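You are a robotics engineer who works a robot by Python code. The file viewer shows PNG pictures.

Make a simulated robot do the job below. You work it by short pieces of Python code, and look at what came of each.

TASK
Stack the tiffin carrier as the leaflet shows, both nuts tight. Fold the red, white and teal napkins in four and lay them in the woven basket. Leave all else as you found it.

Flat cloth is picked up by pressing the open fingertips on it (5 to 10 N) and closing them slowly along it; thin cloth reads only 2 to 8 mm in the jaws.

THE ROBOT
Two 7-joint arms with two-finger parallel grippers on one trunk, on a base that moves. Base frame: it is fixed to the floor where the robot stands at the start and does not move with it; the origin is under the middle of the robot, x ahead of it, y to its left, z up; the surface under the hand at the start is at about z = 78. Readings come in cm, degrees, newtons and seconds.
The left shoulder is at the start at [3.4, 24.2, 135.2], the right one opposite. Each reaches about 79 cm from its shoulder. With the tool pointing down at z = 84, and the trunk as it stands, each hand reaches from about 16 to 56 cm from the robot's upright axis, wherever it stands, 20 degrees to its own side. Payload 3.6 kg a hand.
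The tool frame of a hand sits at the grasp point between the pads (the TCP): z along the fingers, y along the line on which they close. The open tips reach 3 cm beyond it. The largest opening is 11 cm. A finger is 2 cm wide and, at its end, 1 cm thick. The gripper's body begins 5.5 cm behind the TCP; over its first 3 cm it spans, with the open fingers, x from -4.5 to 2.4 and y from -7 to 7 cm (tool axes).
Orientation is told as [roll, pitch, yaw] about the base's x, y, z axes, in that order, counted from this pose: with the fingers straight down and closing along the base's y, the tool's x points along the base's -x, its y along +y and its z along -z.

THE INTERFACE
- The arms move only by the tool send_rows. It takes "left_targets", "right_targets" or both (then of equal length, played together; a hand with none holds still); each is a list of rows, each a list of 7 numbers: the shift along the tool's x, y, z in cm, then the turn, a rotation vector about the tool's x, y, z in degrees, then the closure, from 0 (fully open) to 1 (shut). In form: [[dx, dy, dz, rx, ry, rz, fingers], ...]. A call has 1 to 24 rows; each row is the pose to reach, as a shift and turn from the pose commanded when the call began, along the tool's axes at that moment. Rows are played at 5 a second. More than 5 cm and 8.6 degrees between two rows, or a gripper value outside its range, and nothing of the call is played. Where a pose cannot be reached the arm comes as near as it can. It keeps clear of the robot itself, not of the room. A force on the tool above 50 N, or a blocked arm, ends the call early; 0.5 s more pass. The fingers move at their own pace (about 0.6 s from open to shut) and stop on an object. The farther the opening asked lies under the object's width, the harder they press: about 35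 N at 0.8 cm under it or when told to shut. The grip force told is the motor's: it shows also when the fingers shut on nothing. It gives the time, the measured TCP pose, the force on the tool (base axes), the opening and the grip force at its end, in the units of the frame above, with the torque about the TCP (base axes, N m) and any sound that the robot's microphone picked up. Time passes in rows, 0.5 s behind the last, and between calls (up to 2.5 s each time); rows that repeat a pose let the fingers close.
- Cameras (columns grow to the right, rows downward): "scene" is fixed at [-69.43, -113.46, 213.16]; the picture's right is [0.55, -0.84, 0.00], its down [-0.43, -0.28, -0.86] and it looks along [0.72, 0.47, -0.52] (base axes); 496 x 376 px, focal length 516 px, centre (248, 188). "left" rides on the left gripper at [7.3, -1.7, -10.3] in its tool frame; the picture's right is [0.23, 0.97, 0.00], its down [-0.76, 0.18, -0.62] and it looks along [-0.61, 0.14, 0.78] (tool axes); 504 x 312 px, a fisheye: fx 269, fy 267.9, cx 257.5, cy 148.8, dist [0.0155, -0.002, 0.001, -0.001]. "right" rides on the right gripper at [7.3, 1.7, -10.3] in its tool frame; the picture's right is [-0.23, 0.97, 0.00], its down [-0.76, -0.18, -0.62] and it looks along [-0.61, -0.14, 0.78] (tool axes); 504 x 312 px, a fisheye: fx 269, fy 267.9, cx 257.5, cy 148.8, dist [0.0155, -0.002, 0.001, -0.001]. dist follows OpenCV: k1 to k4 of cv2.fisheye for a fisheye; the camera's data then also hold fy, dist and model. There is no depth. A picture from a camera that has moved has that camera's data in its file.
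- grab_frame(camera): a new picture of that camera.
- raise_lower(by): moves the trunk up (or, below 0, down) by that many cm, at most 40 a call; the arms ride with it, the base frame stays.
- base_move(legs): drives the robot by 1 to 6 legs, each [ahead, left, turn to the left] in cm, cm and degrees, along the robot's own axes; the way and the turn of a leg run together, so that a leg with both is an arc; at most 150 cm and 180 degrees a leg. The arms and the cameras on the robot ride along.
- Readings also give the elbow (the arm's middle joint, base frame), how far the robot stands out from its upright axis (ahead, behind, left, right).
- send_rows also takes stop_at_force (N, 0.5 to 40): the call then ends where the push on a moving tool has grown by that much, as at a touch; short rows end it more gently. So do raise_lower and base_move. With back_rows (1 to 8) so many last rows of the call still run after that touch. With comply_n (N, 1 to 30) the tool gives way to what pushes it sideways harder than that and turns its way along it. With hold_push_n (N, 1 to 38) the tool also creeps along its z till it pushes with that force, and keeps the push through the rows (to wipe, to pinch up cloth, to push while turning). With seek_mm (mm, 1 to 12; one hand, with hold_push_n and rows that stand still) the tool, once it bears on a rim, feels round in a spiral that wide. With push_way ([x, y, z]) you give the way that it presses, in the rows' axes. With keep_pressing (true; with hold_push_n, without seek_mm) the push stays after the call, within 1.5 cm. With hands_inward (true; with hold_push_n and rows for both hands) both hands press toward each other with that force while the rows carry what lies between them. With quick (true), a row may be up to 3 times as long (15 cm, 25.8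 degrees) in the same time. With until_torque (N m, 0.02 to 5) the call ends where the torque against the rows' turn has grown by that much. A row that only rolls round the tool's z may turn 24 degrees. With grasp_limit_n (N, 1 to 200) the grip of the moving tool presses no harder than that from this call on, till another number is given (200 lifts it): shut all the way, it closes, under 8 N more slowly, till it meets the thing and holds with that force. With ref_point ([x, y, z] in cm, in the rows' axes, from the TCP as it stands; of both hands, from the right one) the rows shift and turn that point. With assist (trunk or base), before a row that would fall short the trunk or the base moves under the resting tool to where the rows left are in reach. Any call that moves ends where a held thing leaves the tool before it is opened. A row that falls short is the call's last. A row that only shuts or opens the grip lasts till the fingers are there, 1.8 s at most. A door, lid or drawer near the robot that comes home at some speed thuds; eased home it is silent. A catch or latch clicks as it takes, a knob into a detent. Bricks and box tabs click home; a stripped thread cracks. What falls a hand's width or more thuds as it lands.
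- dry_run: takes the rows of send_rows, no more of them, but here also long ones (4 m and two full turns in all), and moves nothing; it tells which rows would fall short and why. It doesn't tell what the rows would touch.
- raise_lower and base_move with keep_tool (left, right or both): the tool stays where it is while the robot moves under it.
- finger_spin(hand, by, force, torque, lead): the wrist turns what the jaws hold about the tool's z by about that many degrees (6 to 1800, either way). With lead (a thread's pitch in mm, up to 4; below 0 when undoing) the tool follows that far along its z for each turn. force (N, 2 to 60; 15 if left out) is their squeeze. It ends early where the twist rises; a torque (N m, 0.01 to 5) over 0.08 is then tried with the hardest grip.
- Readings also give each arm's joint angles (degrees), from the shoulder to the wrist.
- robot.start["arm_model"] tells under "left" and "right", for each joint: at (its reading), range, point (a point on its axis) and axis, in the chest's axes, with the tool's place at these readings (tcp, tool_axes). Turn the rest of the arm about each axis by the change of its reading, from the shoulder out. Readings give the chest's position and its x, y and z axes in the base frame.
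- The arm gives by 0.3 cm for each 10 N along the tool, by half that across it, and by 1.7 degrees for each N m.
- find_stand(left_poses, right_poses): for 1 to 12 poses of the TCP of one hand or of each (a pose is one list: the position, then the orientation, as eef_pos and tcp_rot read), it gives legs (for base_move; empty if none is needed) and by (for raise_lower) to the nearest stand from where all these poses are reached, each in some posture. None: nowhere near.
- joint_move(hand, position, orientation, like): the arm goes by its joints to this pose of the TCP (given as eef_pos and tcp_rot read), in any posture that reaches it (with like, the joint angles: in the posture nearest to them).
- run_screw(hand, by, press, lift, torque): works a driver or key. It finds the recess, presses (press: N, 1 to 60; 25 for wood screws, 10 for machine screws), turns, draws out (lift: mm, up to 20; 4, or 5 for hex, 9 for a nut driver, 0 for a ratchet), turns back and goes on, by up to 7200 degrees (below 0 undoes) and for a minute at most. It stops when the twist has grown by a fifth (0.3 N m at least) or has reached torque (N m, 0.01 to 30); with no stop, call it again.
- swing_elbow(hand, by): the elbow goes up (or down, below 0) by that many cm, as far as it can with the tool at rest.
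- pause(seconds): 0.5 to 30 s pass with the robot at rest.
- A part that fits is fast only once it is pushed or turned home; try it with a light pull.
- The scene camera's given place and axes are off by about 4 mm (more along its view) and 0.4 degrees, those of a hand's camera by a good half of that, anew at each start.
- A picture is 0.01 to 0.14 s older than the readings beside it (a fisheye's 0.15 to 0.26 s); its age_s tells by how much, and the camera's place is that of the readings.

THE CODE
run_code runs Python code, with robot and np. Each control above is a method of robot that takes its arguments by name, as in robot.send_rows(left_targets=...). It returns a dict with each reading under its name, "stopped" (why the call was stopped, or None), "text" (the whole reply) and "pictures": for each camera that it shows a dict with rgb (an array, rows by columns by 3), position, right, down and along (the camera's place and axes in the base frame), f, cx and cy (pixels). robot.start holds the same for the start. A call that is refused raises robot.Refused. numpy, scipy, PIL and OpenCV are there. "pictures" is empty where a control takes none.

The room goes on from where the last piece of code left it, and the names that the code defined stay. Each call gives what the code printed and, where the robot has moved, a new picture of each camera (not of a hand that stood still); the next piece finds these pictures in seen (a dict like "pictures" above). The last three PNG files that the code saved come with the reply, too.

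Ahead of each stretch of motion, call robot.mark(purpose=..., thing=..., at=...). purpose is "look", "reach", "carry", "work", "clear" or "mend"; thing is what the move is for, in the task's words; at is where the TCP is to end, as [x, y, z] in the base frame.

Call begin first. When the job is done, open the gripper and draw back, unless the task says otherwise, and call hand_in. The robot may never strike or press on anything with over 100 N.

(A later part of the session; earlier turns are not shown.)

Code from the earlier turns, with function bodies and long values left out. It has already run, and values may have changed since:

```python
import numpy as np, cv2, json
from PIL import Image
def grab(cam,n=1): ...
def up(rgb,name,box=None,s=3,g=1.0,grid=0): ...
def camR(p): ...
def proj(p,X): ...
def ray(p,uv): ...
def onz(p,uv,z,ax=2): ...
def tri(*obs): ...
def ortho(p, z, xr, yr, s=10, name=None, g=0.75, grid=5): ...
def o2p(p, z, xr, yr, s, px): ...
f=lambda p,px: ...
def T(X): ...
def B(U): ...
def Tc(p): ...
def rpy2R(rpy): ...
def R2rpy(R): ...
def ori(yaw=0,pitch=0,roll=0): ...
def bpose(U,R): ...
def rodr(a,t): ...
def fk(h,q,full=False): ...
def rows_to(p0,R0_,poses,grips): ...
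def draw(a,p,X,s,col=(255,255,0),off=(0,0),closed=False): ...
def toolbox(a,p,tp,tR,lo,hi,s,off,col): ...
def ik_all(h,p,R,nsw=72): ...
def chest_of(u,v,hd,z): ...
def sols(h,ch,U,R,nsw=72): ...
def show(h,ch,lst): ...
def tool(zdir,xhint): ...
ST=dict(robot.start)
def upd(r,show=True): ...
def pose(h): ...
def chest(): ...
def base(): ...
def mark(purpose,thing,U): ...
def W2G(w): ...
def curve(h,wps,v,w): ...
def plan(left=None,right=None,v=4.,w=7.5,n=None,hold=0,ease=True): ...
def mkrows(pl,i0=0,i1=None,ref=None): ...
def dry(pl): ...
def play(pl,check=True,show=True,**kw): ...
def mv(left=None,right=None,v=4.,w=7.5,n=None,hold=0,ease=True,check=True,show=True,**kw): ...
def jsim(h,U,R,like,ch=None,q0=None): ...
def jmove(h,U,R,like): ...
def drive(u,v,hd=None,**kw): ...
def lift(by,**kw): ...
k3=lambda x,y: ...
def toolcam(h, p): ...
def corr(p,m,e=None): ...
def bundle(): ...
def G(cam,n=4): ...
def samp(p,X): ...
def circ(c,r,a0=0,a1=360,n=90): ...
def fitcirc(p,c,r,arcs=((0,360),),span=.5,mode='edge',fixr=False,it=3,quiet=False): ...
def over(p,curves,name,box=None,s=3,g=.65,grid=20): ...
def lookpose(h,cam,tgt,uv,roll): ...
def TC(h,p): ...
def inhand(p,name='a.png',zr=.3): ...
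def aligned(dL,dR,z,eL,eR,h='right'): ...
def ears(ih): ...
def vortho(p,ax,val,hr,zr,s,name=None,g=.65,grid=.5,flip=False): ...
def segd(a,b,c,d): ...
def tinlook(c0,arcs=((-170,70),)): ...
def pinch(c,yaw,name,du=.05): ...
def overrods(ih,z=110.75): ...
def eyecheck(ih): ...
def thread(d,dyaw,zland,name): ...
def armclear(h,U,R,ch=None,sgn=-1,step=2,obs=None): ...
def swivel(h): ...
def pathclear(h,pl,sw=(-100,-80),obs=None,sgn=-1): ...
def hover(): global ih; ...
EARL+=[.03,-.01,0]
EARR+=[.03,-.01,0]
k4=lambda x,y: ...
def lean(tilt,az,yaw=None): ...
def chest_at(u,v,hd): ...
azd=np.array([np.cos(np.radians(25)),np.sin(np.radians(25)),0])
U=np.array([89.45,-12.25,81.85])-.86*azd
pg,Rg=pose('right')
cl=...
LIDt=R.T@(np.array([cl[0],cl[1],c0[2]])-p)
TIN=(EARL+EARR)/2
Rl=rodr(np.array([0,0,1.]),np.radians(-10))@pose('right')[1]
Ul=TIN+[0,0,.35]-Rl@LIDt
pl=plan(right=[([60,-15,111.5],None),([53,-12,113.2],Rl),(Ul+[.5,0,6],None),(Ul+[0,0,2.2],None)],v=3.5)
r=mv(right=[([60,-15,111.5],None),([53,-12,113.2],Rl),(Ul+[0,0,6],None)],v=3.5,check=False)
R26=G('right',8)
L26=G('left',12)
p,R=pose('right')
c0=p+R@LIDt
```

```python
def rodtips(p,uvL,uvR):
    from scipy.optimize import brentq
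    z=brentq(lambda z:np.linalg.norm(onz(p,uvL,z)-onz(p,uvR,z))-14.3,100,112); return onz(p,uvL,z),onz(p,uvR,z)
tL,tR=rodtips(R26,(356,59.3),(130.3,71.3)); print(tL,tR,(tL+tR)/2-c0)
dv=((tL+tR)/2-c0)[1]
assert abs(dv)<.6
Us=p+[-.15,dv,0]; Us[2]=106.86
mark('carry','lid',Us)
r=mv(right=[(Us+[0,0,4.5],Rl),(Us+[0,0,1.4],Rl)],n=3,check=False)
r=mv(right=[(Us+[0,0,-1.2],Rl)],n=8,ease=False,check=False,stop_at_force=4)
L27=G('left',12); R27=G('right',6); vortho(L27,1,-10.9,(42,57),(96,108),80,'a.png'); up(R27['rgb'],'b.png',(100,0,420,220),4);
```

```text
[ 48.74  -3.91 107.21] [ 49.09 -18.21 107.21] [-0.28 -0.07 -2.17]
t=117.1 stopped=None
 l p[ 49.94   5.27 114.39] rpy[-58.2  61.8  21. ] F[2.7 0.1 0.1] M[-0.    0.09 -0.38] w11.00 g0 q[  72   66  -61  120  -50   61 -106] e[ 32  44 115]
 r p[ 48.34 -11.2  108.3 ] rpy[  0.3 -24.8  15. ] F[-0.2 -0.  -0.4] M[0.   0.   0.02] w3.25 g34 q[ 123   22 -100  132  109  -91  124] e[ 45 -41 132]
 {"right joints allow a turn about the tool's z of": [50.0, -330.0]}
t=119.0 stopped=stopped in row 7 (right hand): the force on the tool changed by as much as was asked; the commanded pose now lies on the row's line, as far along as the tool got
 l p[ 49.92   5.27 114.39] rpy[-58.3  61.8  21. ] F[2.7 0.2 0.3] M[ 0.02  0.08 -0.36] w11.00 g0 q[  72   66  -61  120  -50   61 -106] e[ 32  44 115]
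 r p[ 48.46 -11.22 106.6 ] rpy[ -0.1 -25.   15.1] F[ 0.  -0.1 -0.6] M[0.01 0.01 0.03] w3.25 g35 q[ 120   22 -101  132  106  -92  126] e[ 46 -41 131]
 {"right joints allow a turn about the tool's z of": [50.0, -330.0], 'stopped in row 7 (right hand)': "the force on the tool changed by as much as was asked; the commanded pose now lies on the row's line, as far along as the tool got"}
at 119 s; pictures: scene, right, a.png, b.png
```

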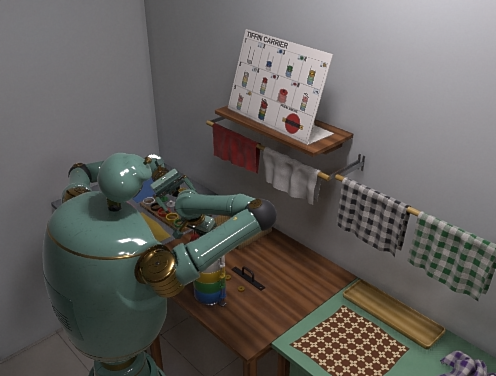

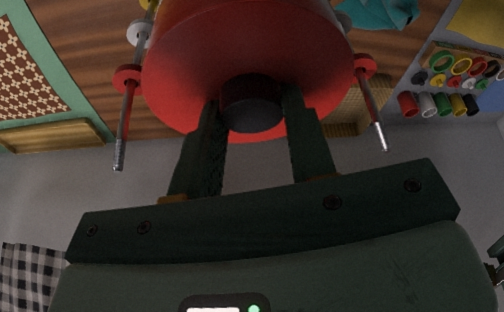

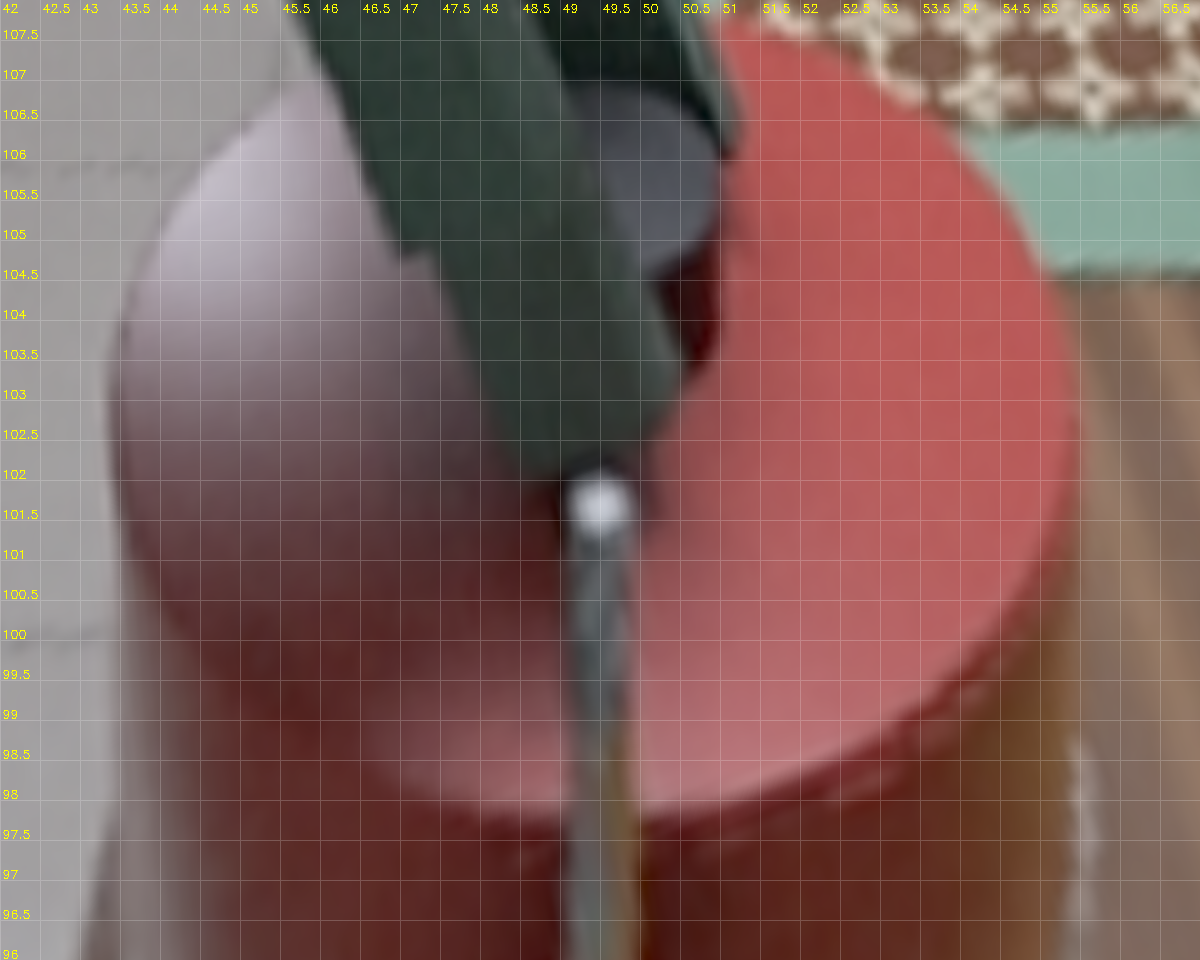

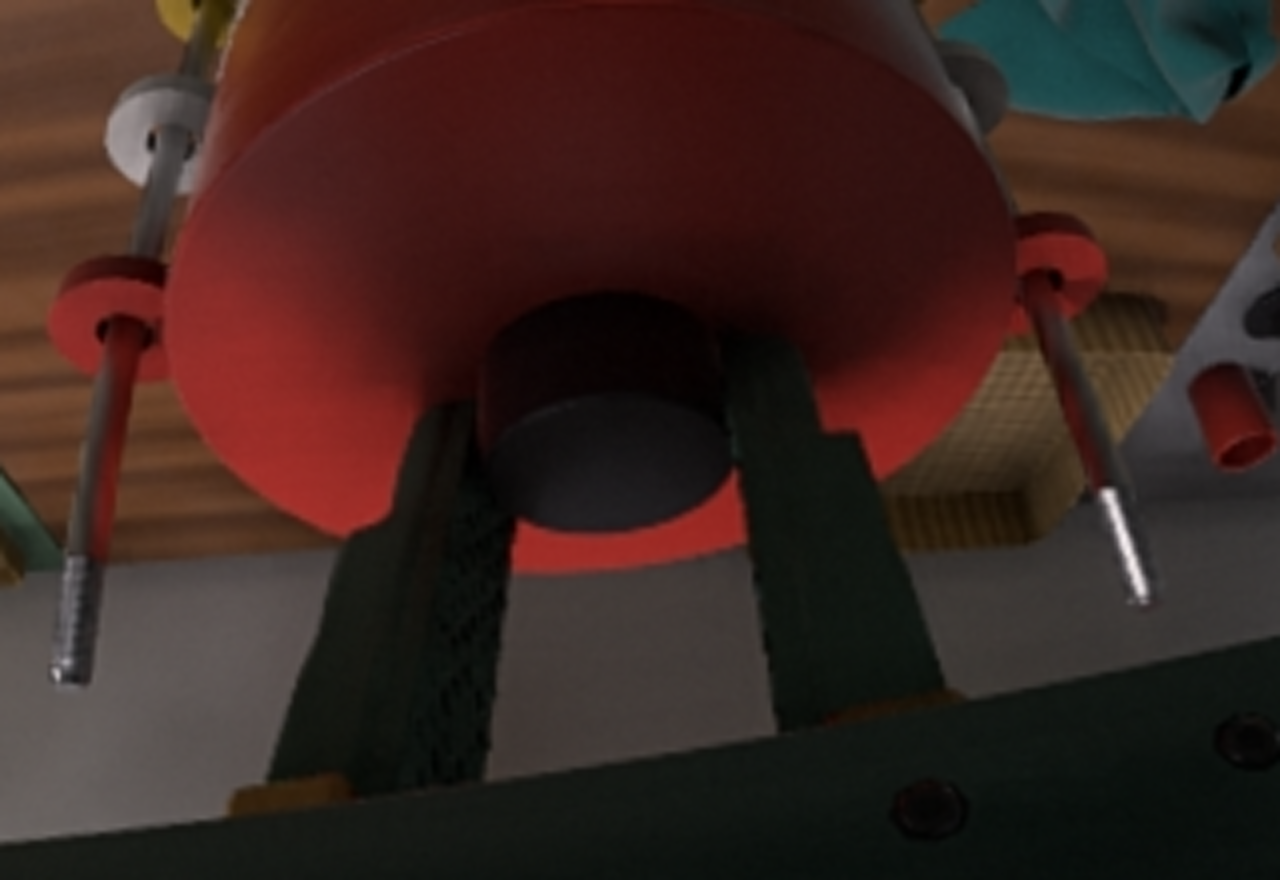

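```python
up(R27['rgb'],'b.png',(100,120,140,180),16,.7,5)
mark('clear','lid',[48.5,-11.2,113])
r=mv(right=[(None,None,W2G(5))],n=1,check=False,show=False)
pl=plan(right=[([48.5,-11.2,112.5],lean(18,15,30)),([56,-15,113],ori(85)),([63,-17,103],ori(135),W2G(8)),([66,-14,86],ori(180),W2G(9))],v=4,w=8.2)
pathclear('right',pl); print(len(pl['right']))
mark('reach','handle bar',[66,-14,86])
r=play(pl)
R28=G('right',8); up(R28['rgb'],'a.png',s=3,g=.7,grid=20); ortho(R28,78,(54,72),(-25,-3),45,'c.png',grid=1);
```

```text
arm/cam: 17.0/15.2 19.3/16.8 19.8/16.8 20.2/16.3 20.6/15.7 21.0/15.2 21.3/15.2 21.6/15.5 21.8/16.3 21.9/17.1 21.6/17.4 21.0/17.5 20.1/17.7 19.0/18.0 17.8/18.6 16.6/19.2 15.3/20.0 13.9/20.9 12.5/21.9 11.2/22.8 10.1/23.6 9.8/23.9
22
t=125.1 stopped=None
 l p[ 49.93   5.27 114.39] rpy[-58.3  61.8  21. ] F[2.8 0.2 0.1] M[-0.    0.09 -0.38] w11.00 g0 q[  72   66  -61  120  -50   61 -106] e[ 32  44 114]
 r p[ 65.93 -14.05  85.92] rpy[  0.1  -0.1 180. ] F[-0.1 -0.1  0. ] M[ 0.01 -0.01  0.  ] w9.05 g0 q[  64    8  -58   67   89 -120  -92] e[ 45 -34 103]
 {"right joints allow a turn about the tool's z of": [260.0, -80.0]}
at 125 s; pictures: scene, right, b.png, a.png, c.png
```

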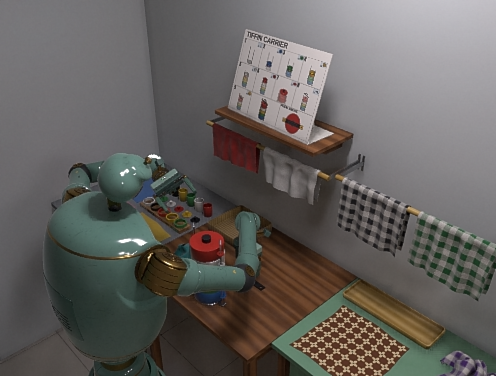

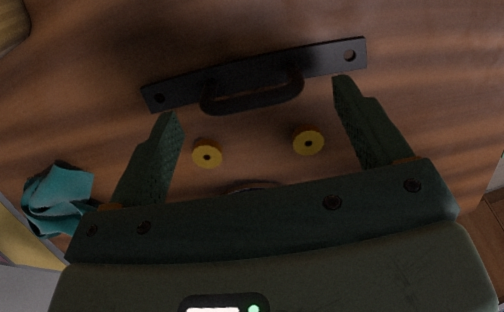

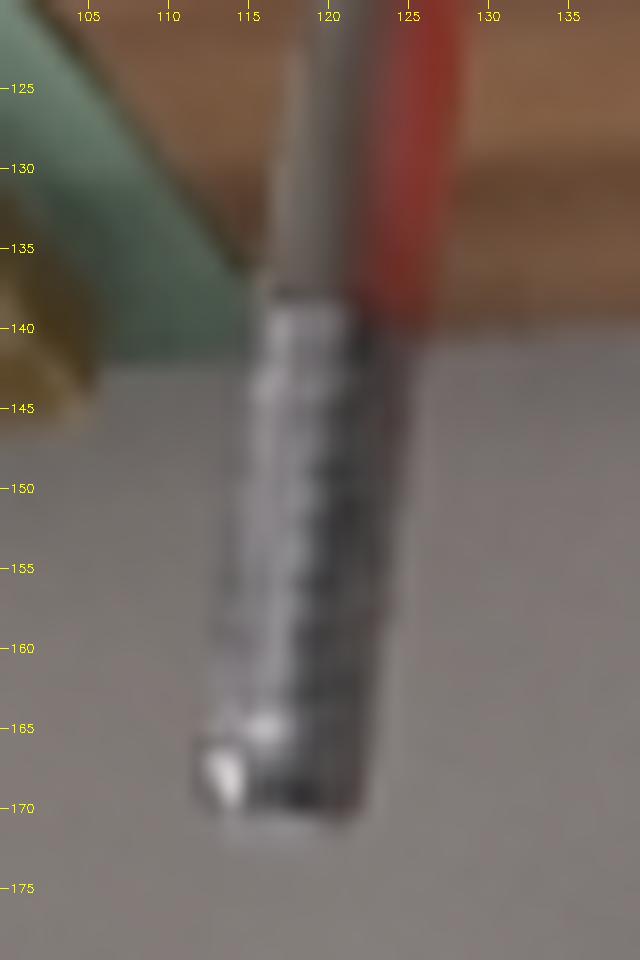

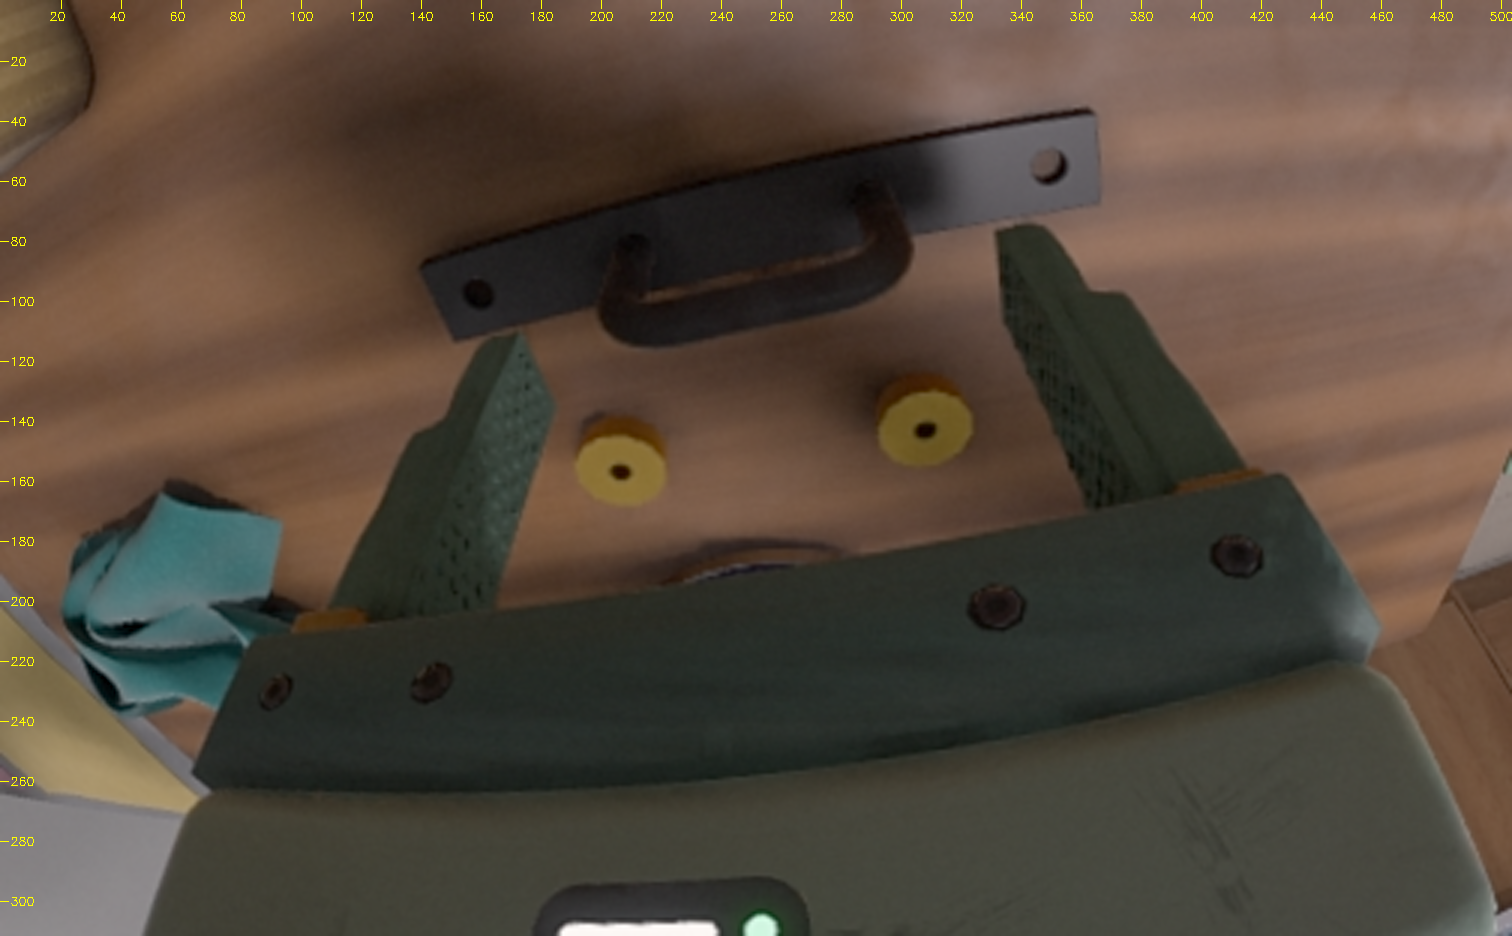

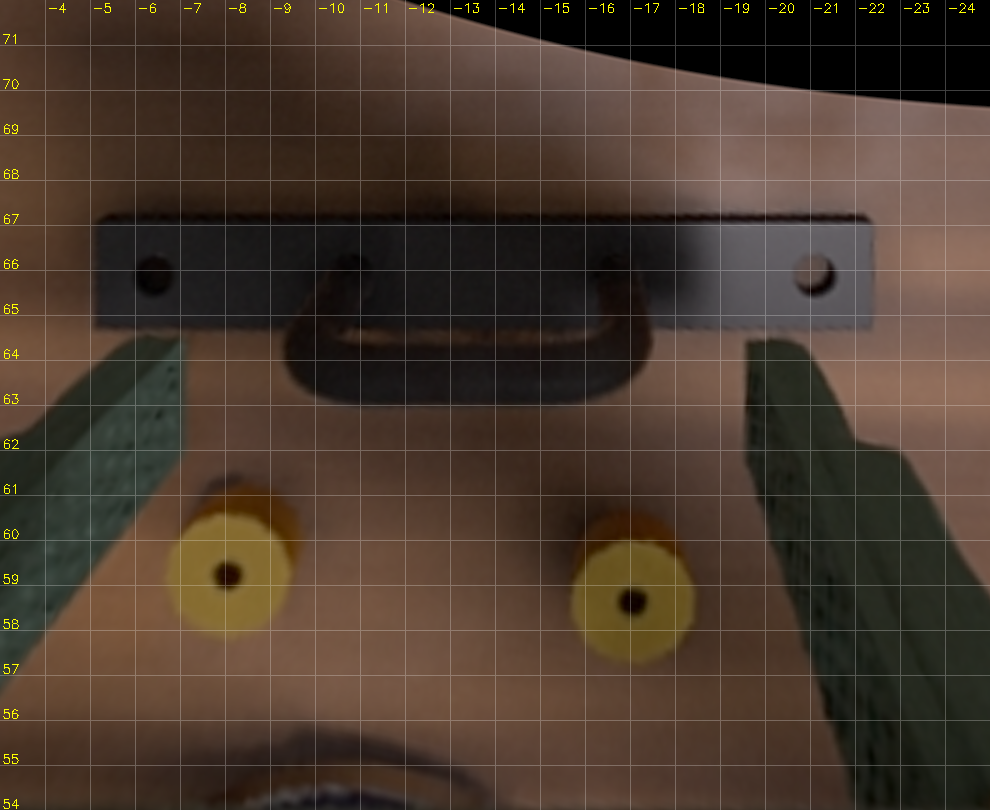

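```python
U=np.array([66.08,-13.82,82.0])
mark('reach','handle bar',U)
r=mv(right=[(U,ori(180.1),W2G(8))],n=3,check=False,stop_at_force=5,show=False); print(r['stopped'])
r=mv(right=[(None,None,1.)],n=1,hold=1,check=False)
def barinhand(p,name='a.png'):
    tc=TC('right',p); z=3.55
    for it in range(2):
        H_=[fitcirc(tc,[0,s*7.15,z] if it==0 else H_[i],.45,arcs=((-110,110),) if it else((0,360),),span=.35 if it==0 else .12,fixr=(it==0),quiet=it==0)[0] for i,s in enumerate((-1,1))]
        k=14.3/np.linalg.norm(H_[0]-H_[1]); H_=[tc['position']+(x-tc['position'])*k for x in H_]
    over(tc,[circ(x,.45) for x in H_],name,(100,30,420,160),4.5); print(H_); return H_
R29=G('right',8); HB=barinhand(R29)
```

```text
None
t=128.0 stopped=None
 l p[ 49.92   5.28 114.39] rpy[-58.3  61.8  21. ] F[2.7 0.  0. ] M[ 0.    0.07 -0.36] w11.00 g0 q[  72   66  -61  120  -50   61 -106] e[ 32  44 114]
 r p[ 66.15 -13.87  82.02] rpy[ -0.1  -0.1 179.9] F[ 0.  -0.1 -0.1] M[ 0.01  0.   -0.01] w6.56 g35 q[  61    6  -59   61   83 -112  -99] e[ 44 -33 102]
 {"right joints allow a turn about the tool's z of": [290.0, -70.0]}
  circle [-0.03 -7.24  3.53] r 0.413 inl 55/55
  circle [0.03 7.06 3.53] r 0.439 inl 55/55
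[array([-0.03, -7.24,  3.52]), array([0.04, 7.06, 3.52])]
at 128 s; pictures: scene, right, a.png
```

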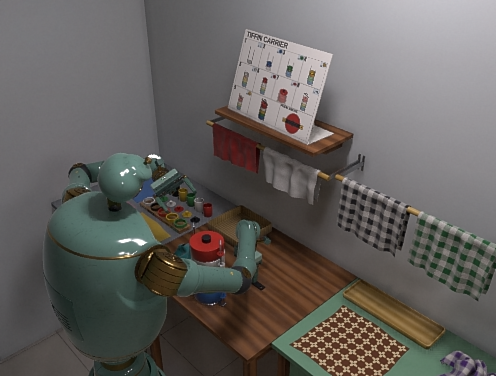

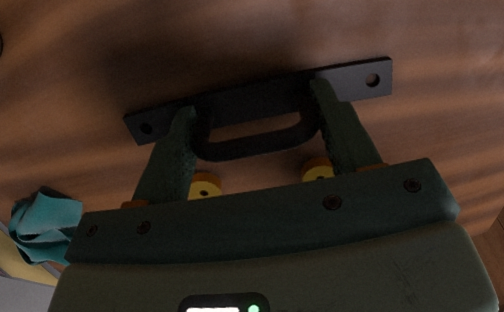

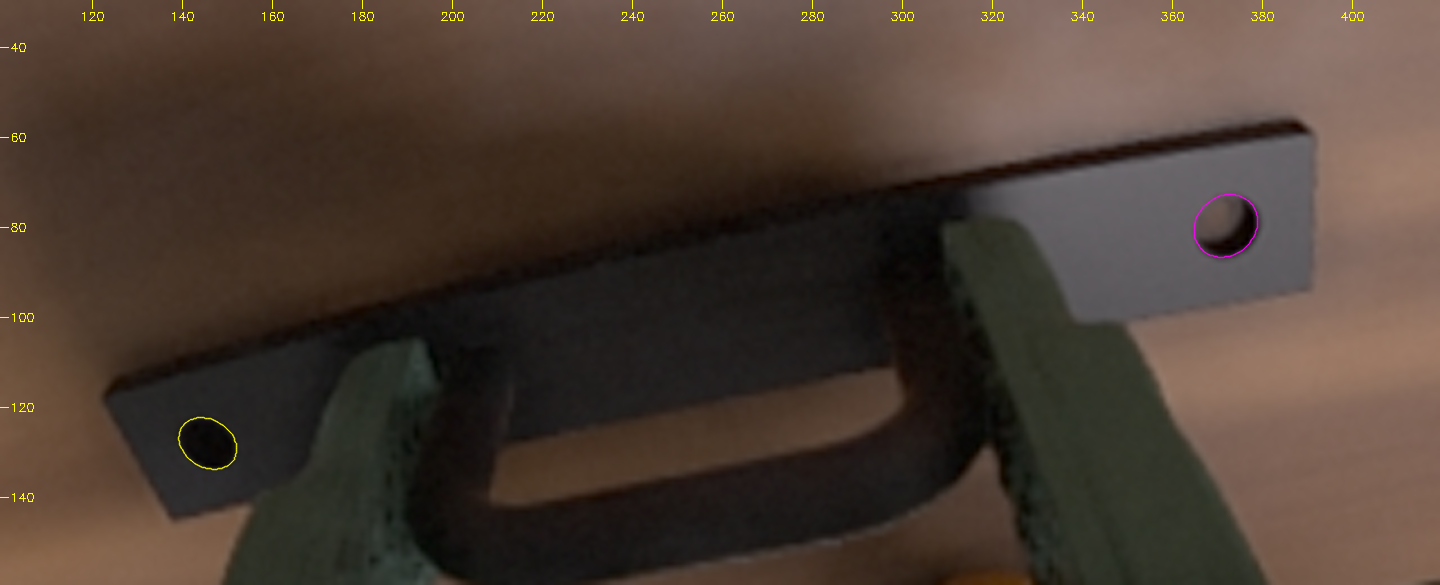

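```python
mark('carry','handle bar',[49.2,-10.95,114.6])
r=mv(right=[(U+[0,0,5],None),([63.5,-13,104],None),([58,-12,113.6],None),([49.2,-10.95,114.6],ori(180))],v=4)
R30=G('right',8); L30=G('left',12); HB=barinhand(R30,'a.png')
p,R=pose('right'); hL,hR=[p+R@x for x in HB]; print(hL,hR)
up(R30['rgb'],'b.png',(100,40,420,160),4.5,.65,10)
vortho(L30,1,-3.72,(46.5,52.5),(104,114),90,'c.png');
```

```text
t=130.9 stopped=None
 l p[ 49.94   5.28 114.38] rpy[-58.3  61.8  20.9] F[2.7 0.1 0.3] M[ 0.03  0.08 -0.36] w11.00 g0 q[  72   66  -61  120  -50   61 -106] e[ 32  44 114]
 r p[ 49.13 -10.96 114.49] rpy[  0.1   0.  179.9] F[ 0.4 -0.2 -0.4] M[0.02 0.04 0.  ] w6.56 g34 q[ 108   18  -76  108  153 -130  -40] e[ 48 -39 126]
 {"right joints allow a turn about the tool's z of": [260.0, -150.0]}
  circle [-0.12 -7.31  3.67] r 0.455 inl 47/55
  circle [0.05 7.06 3.67] r 0.353 inl 53/55
[array([-0.09, -7.27,  3.6 ]), array([0.09, 7.03, 3.6 ])]
[ 49.05  -3.7  110.88] [ 49.21 -18.   110.9 ]
at 131 s; pictures: scene, right, a.png, b.png, c.png
```

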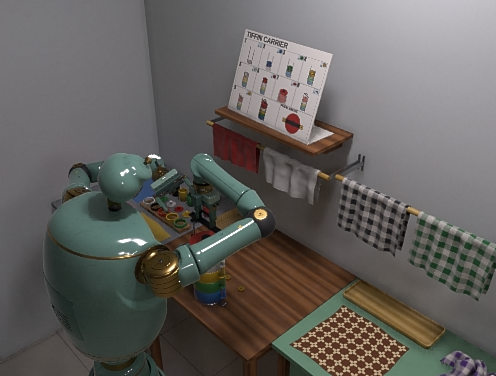

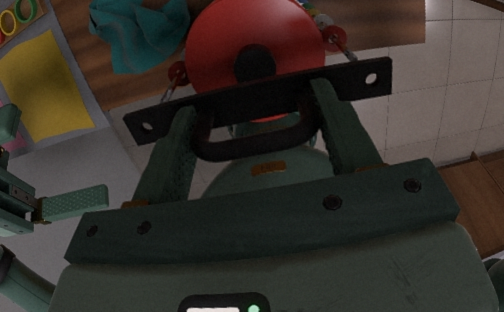

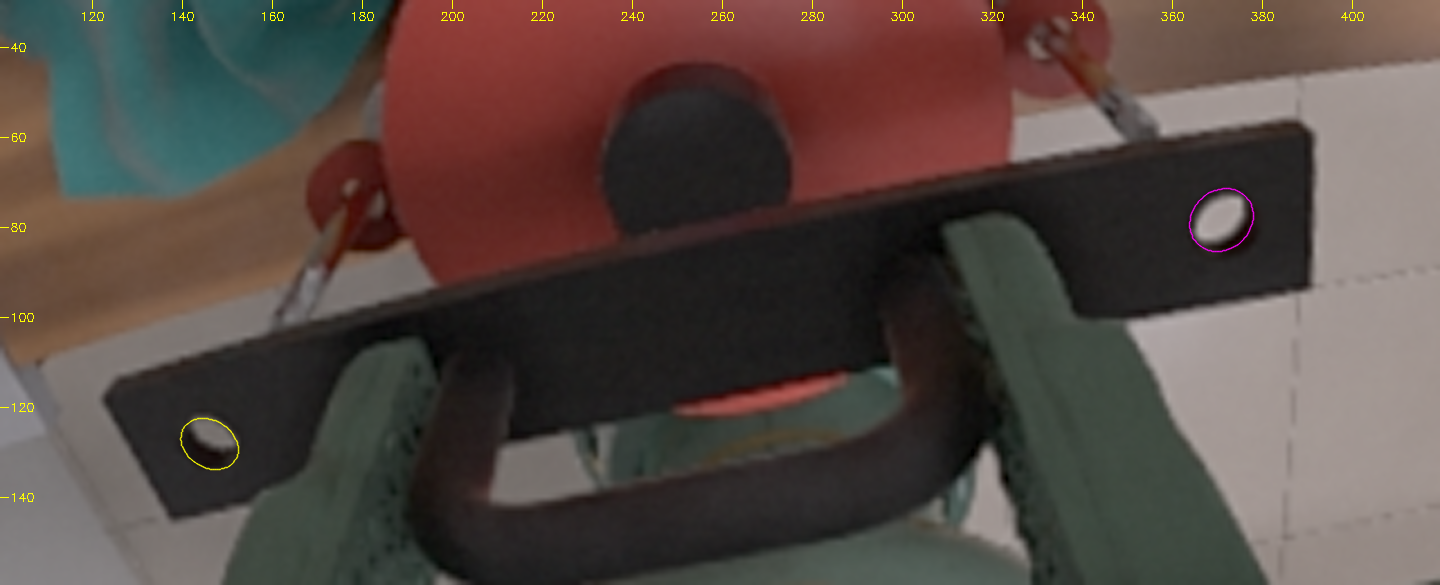

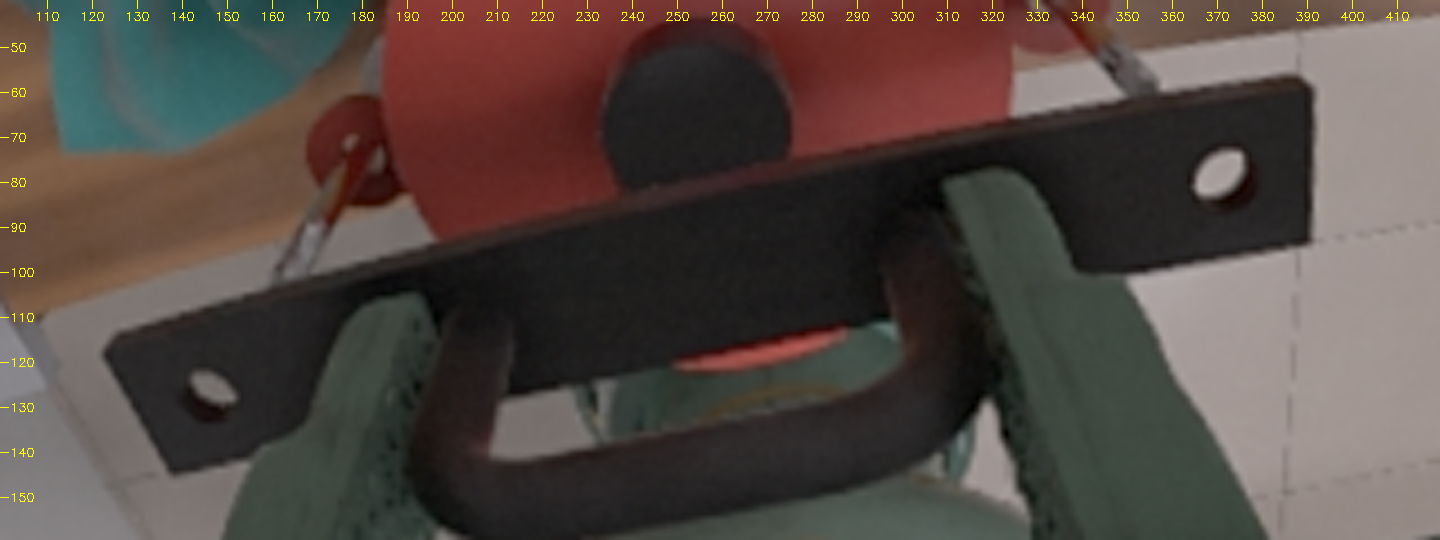

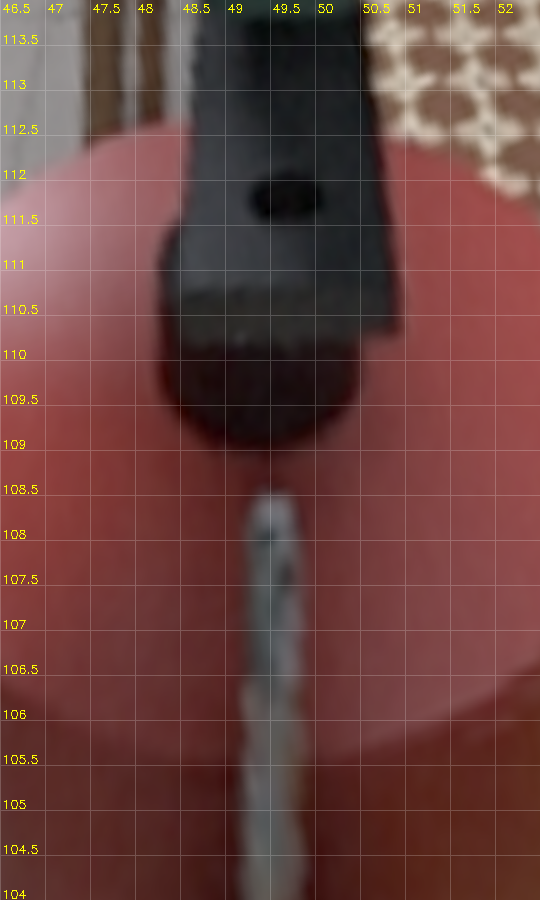

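```python
HB=[np.array([-0.03,-7.24,3.52]),np.array([0.04,7.06,3.52])]
hL,hR=[p+R@x for x in HB]; print('holes',hL,hR)
a=vortho(R30,0,49.1,(-6.2,-1.2),(100,112),80); b=vortho(R30,0,49.1,(-20.5,-15.5),(100,112),80); Image.fromarray(np.hstack([a,b])).save('a.png')
a=ortho(R30,101.85,(45,54),(-21,-1),60,None,grid=.5); Image.fromarray(a).save('b.png')
print(rodtips(R30,(169.3,87.5),(346,51.5)))
up(L30['rgb'],'c.png',(190,0,310,150),7,.6,10);
```

```text
holes [ 49.11  -3.73 110.96] [ 49.16 -18.03 110.98]
(array([ 49.17,  -3.87, 105.23]), array([ 48.91, -18.17, 105.23]))
at 131 s; pictures: a.png, b.png, c.png
```

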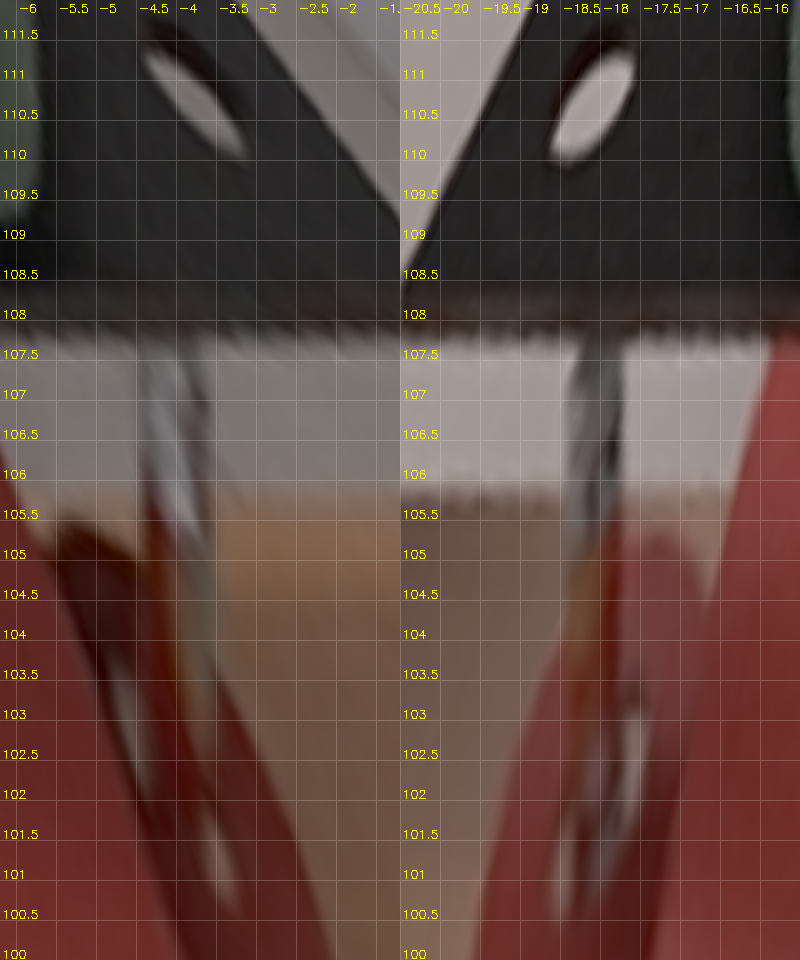

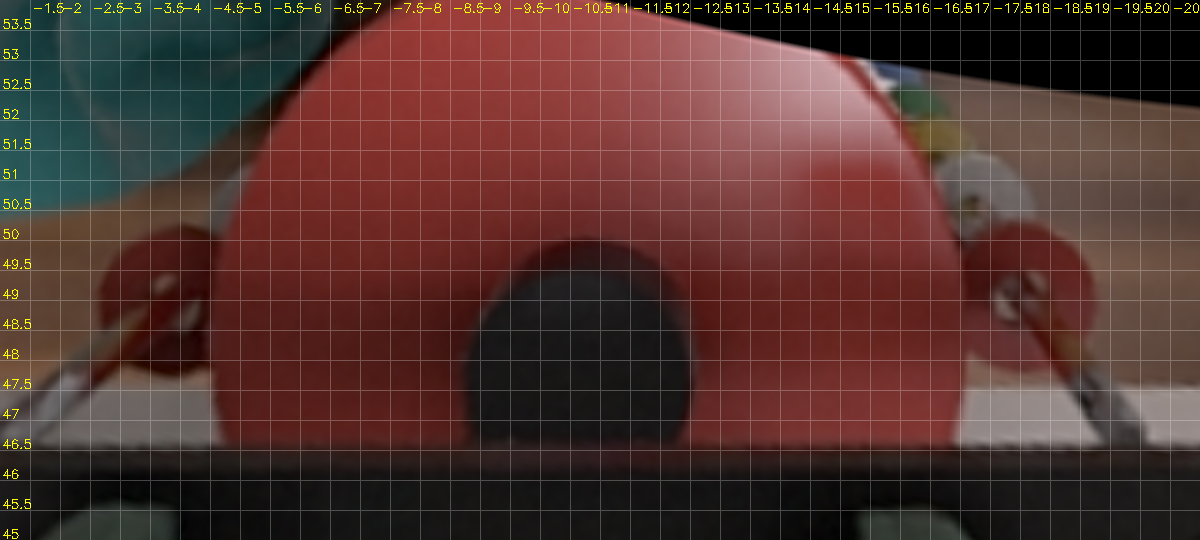

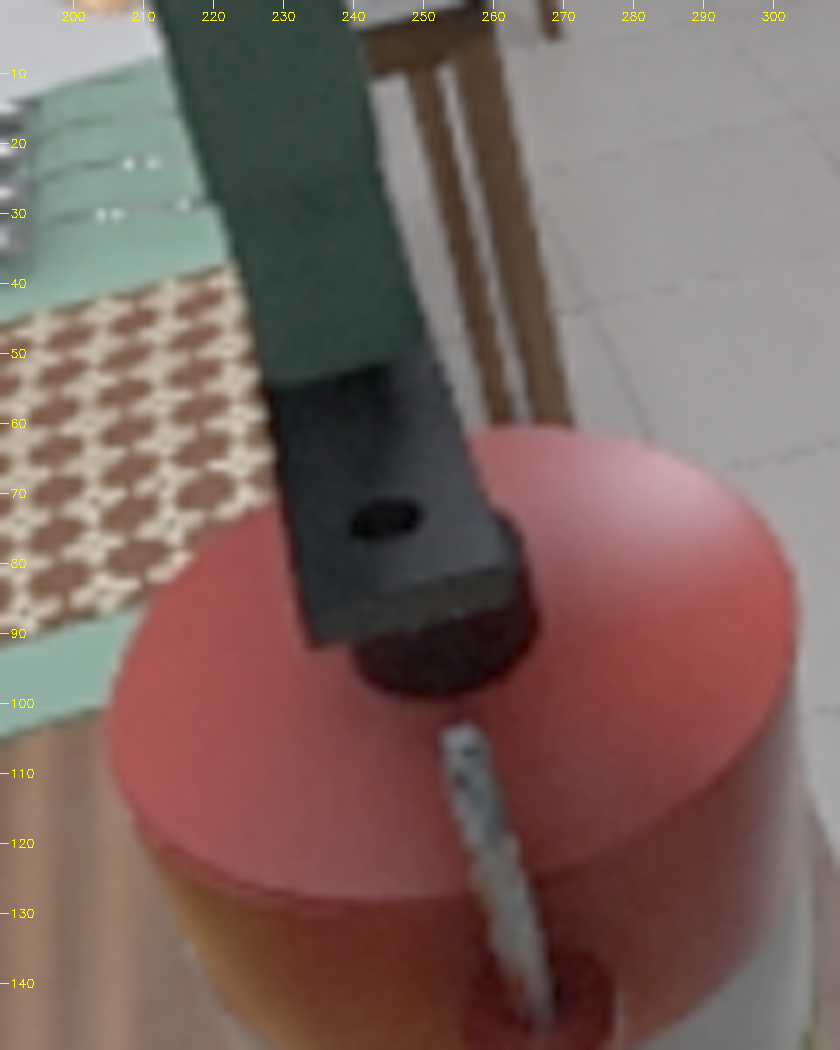

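```python
pn=p+[-.155,-.1,0]; Rb=ori(R2rpy(R)[2]+.1)
mark('carry','handle bar',[pn[0],pn[1],108.9])
r=mv(right=[([pn[0],pn[1],113.6],Rb),([pn[0],pn[1],107.9],Rb)],n=14,ease=False,check=False,stop_at_force=3)
R31=G('right',8); L31=G('left',12)
up(R31['rgb'],'a.png',(100,40,420,160),4.5,.65,10); up(L31['rgb'],'b.png',(190,50,320,170),8,.6,10);
```

```text
t=133.8 stopped=stopped in row 12 (right hand): the force on the tool changed by as much as was asked; the commanded pose now lies on the row's line, as far along as the tool got
 l p[ 49.92   5.27 114.4 ] rpy[-58.3  61.8  20.9] F[2.5 0.2 0.3] M[ 0.02  0.08 -0.34] w11.00 g0 q[  72   66  -61  120  -50   61 -106] e[ 32  44 114]
 r p[ 48.97 -11.06 109.89] rpy[   0.1    0.1 -179.6] F[ 0.9 -0.4 -0.6] M[ 0.01 -0.01  0.05] w6.56 g34 q[ 102   19  -77  112  144 -128  -40] e[ 48 -39 123]
 {"right joints allow a turn about the tool's z of": [270.0, -160.0], 'stopped in row 12 (right hand)': "the force on the tool changed by as much as was asked; the commanded pose now lies on the row's line, as far along as the tool got"}
at 134 s; pictures: scene, right, a.png, b.png
```

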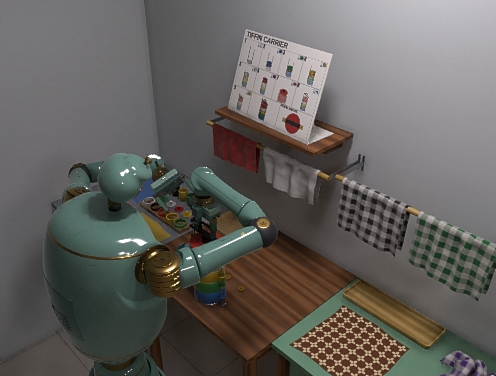

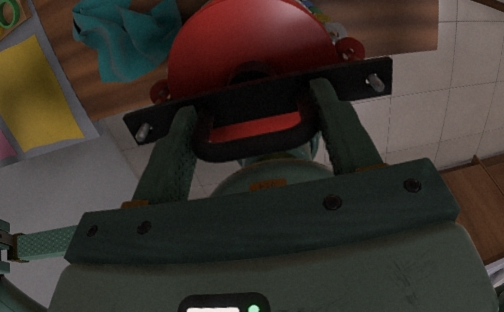

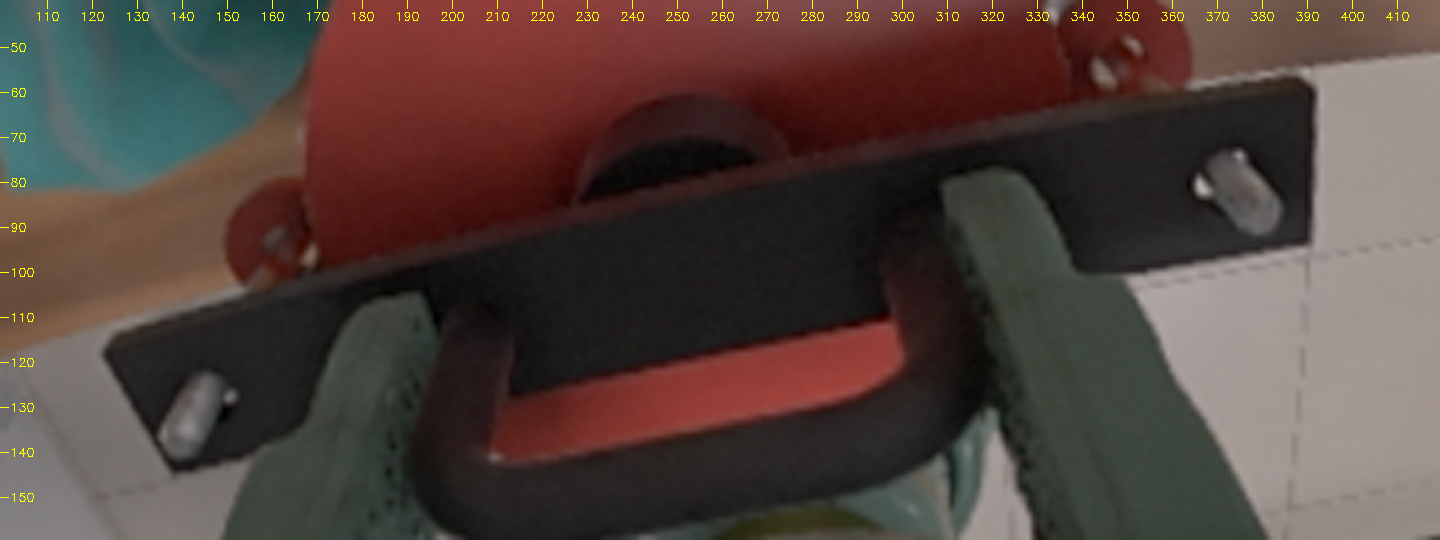

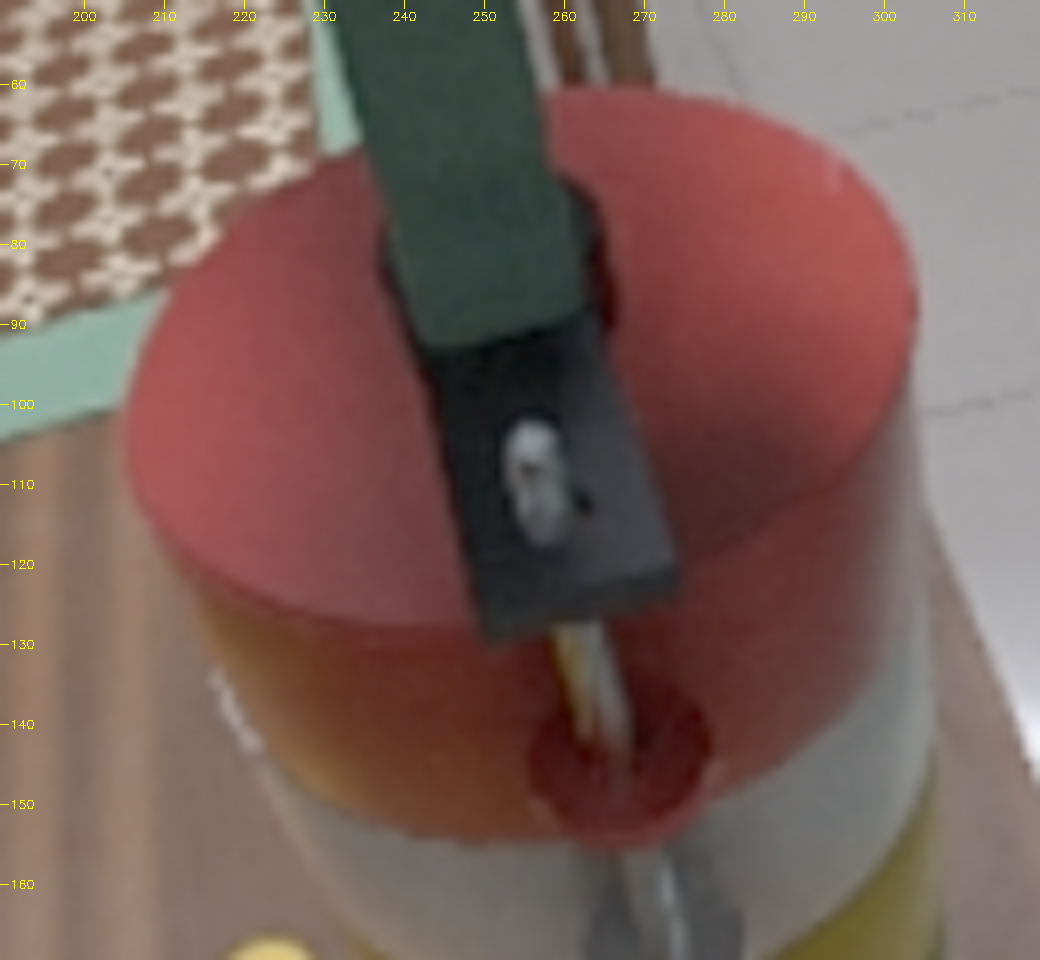

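```python
p,R=pose('right'); print('bar top',p[2]-3.52)
for z in(104.6,105.2,105.8):
    fitcirc(R30,[49.0,-11,z],1.62,arcs=((-100,-40),(40,100)),span=.3); fitcirc(R30,[49.0,-11,z-1.7],6.0,arcs=((-110,-50),(50,110)),span=.4)
a=over(R31,[circ([49,-11,z],1.62) for z in(104.9,105.4,105.9)],'a.png',(200,40,310,110),10)
print(rodtips(R31,(139.2,137),(379.5,87)))
S31=G('scene',8); up(S31['rgb'],'b.png',(180,205,240,265),14,.7,5)
print(onz(L31,(256.3,103.7),-3.72,1),onz(L31,(258.6,112.5),-3.72,1),onz(L30,(244.7,73.7),-3.72,1))
```

```text
bar top 106.37
  circle [ 48.68 -10.9  104.6 ] r 1.661 inl 30/30
  circle [ 48.77 -10.9  102.9 ] r 6.021 inl 21/30
  circle [ 48.91 -10.96 105.2 ] r 1.610 inl 30/30
  circle [ 48.97 -10.95 103.5 ] r 5.858 inl 21/30
  circle [ 49.13 -11.02 105.8 ] r 1.561 inl 30/30
  circle [ 49.19 -11.01 104.1 ] r 5.689 inl 21/30
(array([ 48.96,  -3.85, 107.46]), array([ 49.09, -18.15, 107.46]))
[ 49.4   -3.72 108.42] [ 49.41  -3.72 107.32] [ 49.67  -3.72 111.81]
at 134 s; pictures: a.png, b.png
```

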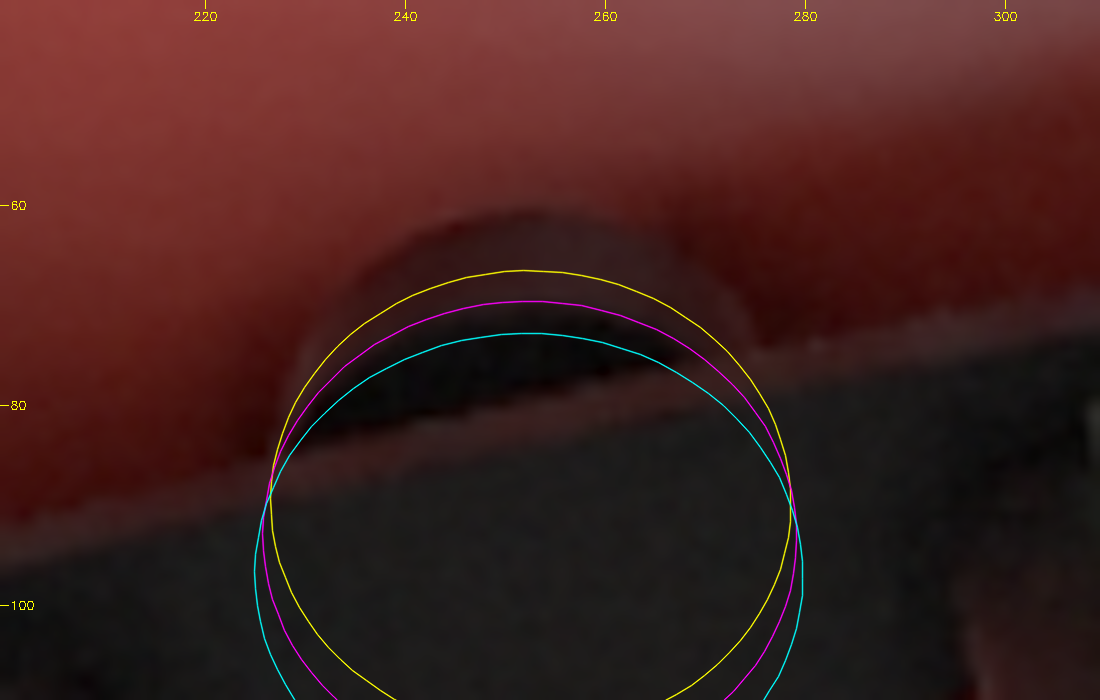

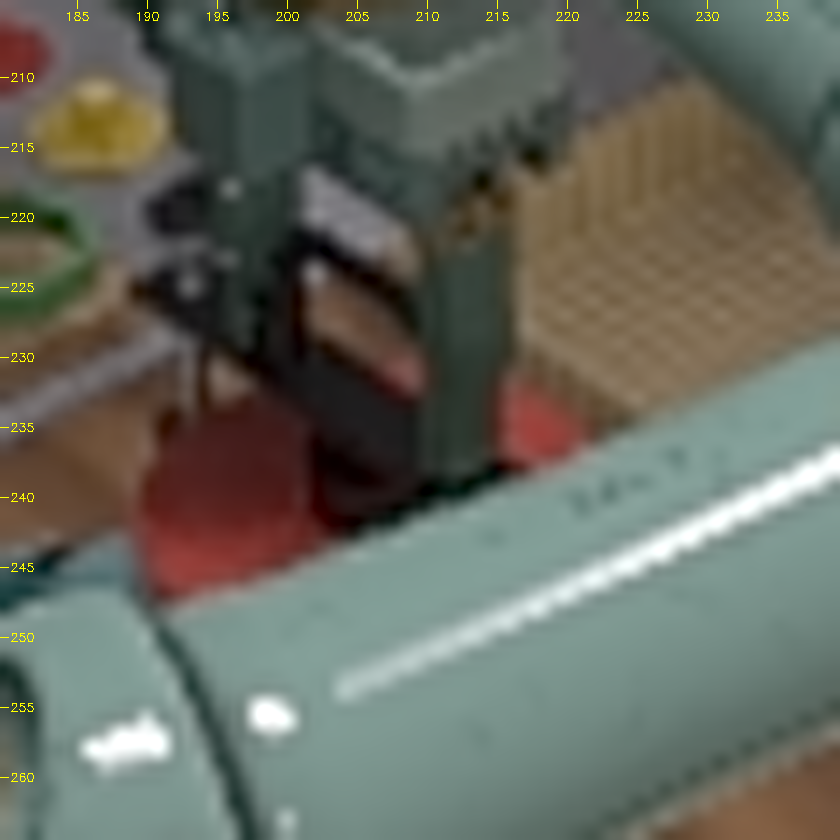

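```python
mark('work','handle bar',[49.03,-11.08,109.2])
r=mv(right=[([49.04,-11.09,108.7],ori(180.4))],n=6,ease=False,check=False,stop_at_force=7)
R32=G('right',8); L32=G('left',12)
up(R32['rgb'],'a.png',(100,40,420,160),4.5,.65,10); up(L32['rgb'],'b.png',(190,50,320,170),8,.6,10);
```

```text
t=134.9 stopped=stopped in row 3 (right hand): the force on the tool changed by as much as was asked; the commanded pose now lies on the row's line, as far along as the tool got
 l p[ 49.93   5.3  114.39] rpy[-58.3  61.8  20.9] F[2.7 0.2 0.1] M[-0.    0.09 -0.36] w11.00 g0 q[  72   66  -61  120  -50   61 -106] e[ 32  44 114]
 r p[ 48.97 -11.04 109.72] rpy[   0.1    0.  -179.7] F[-0.1 -0.3 -0.4] M[ 0.04 -0.02 -0.01] w6.56 g35 q[ 102   19  -77  112  144 -128  -40] e[ 48 -39 122]
 {"right joints allow a turn about the tool's z of": [270.0, -160.0], 'stopped in row 3 (right hand)': "the force on the tool changed by as much as was asked; the commanded pose now lies on the row's line, as far along as the tool got"}
at 135 s; pictures: scene, a.png, b.png
```

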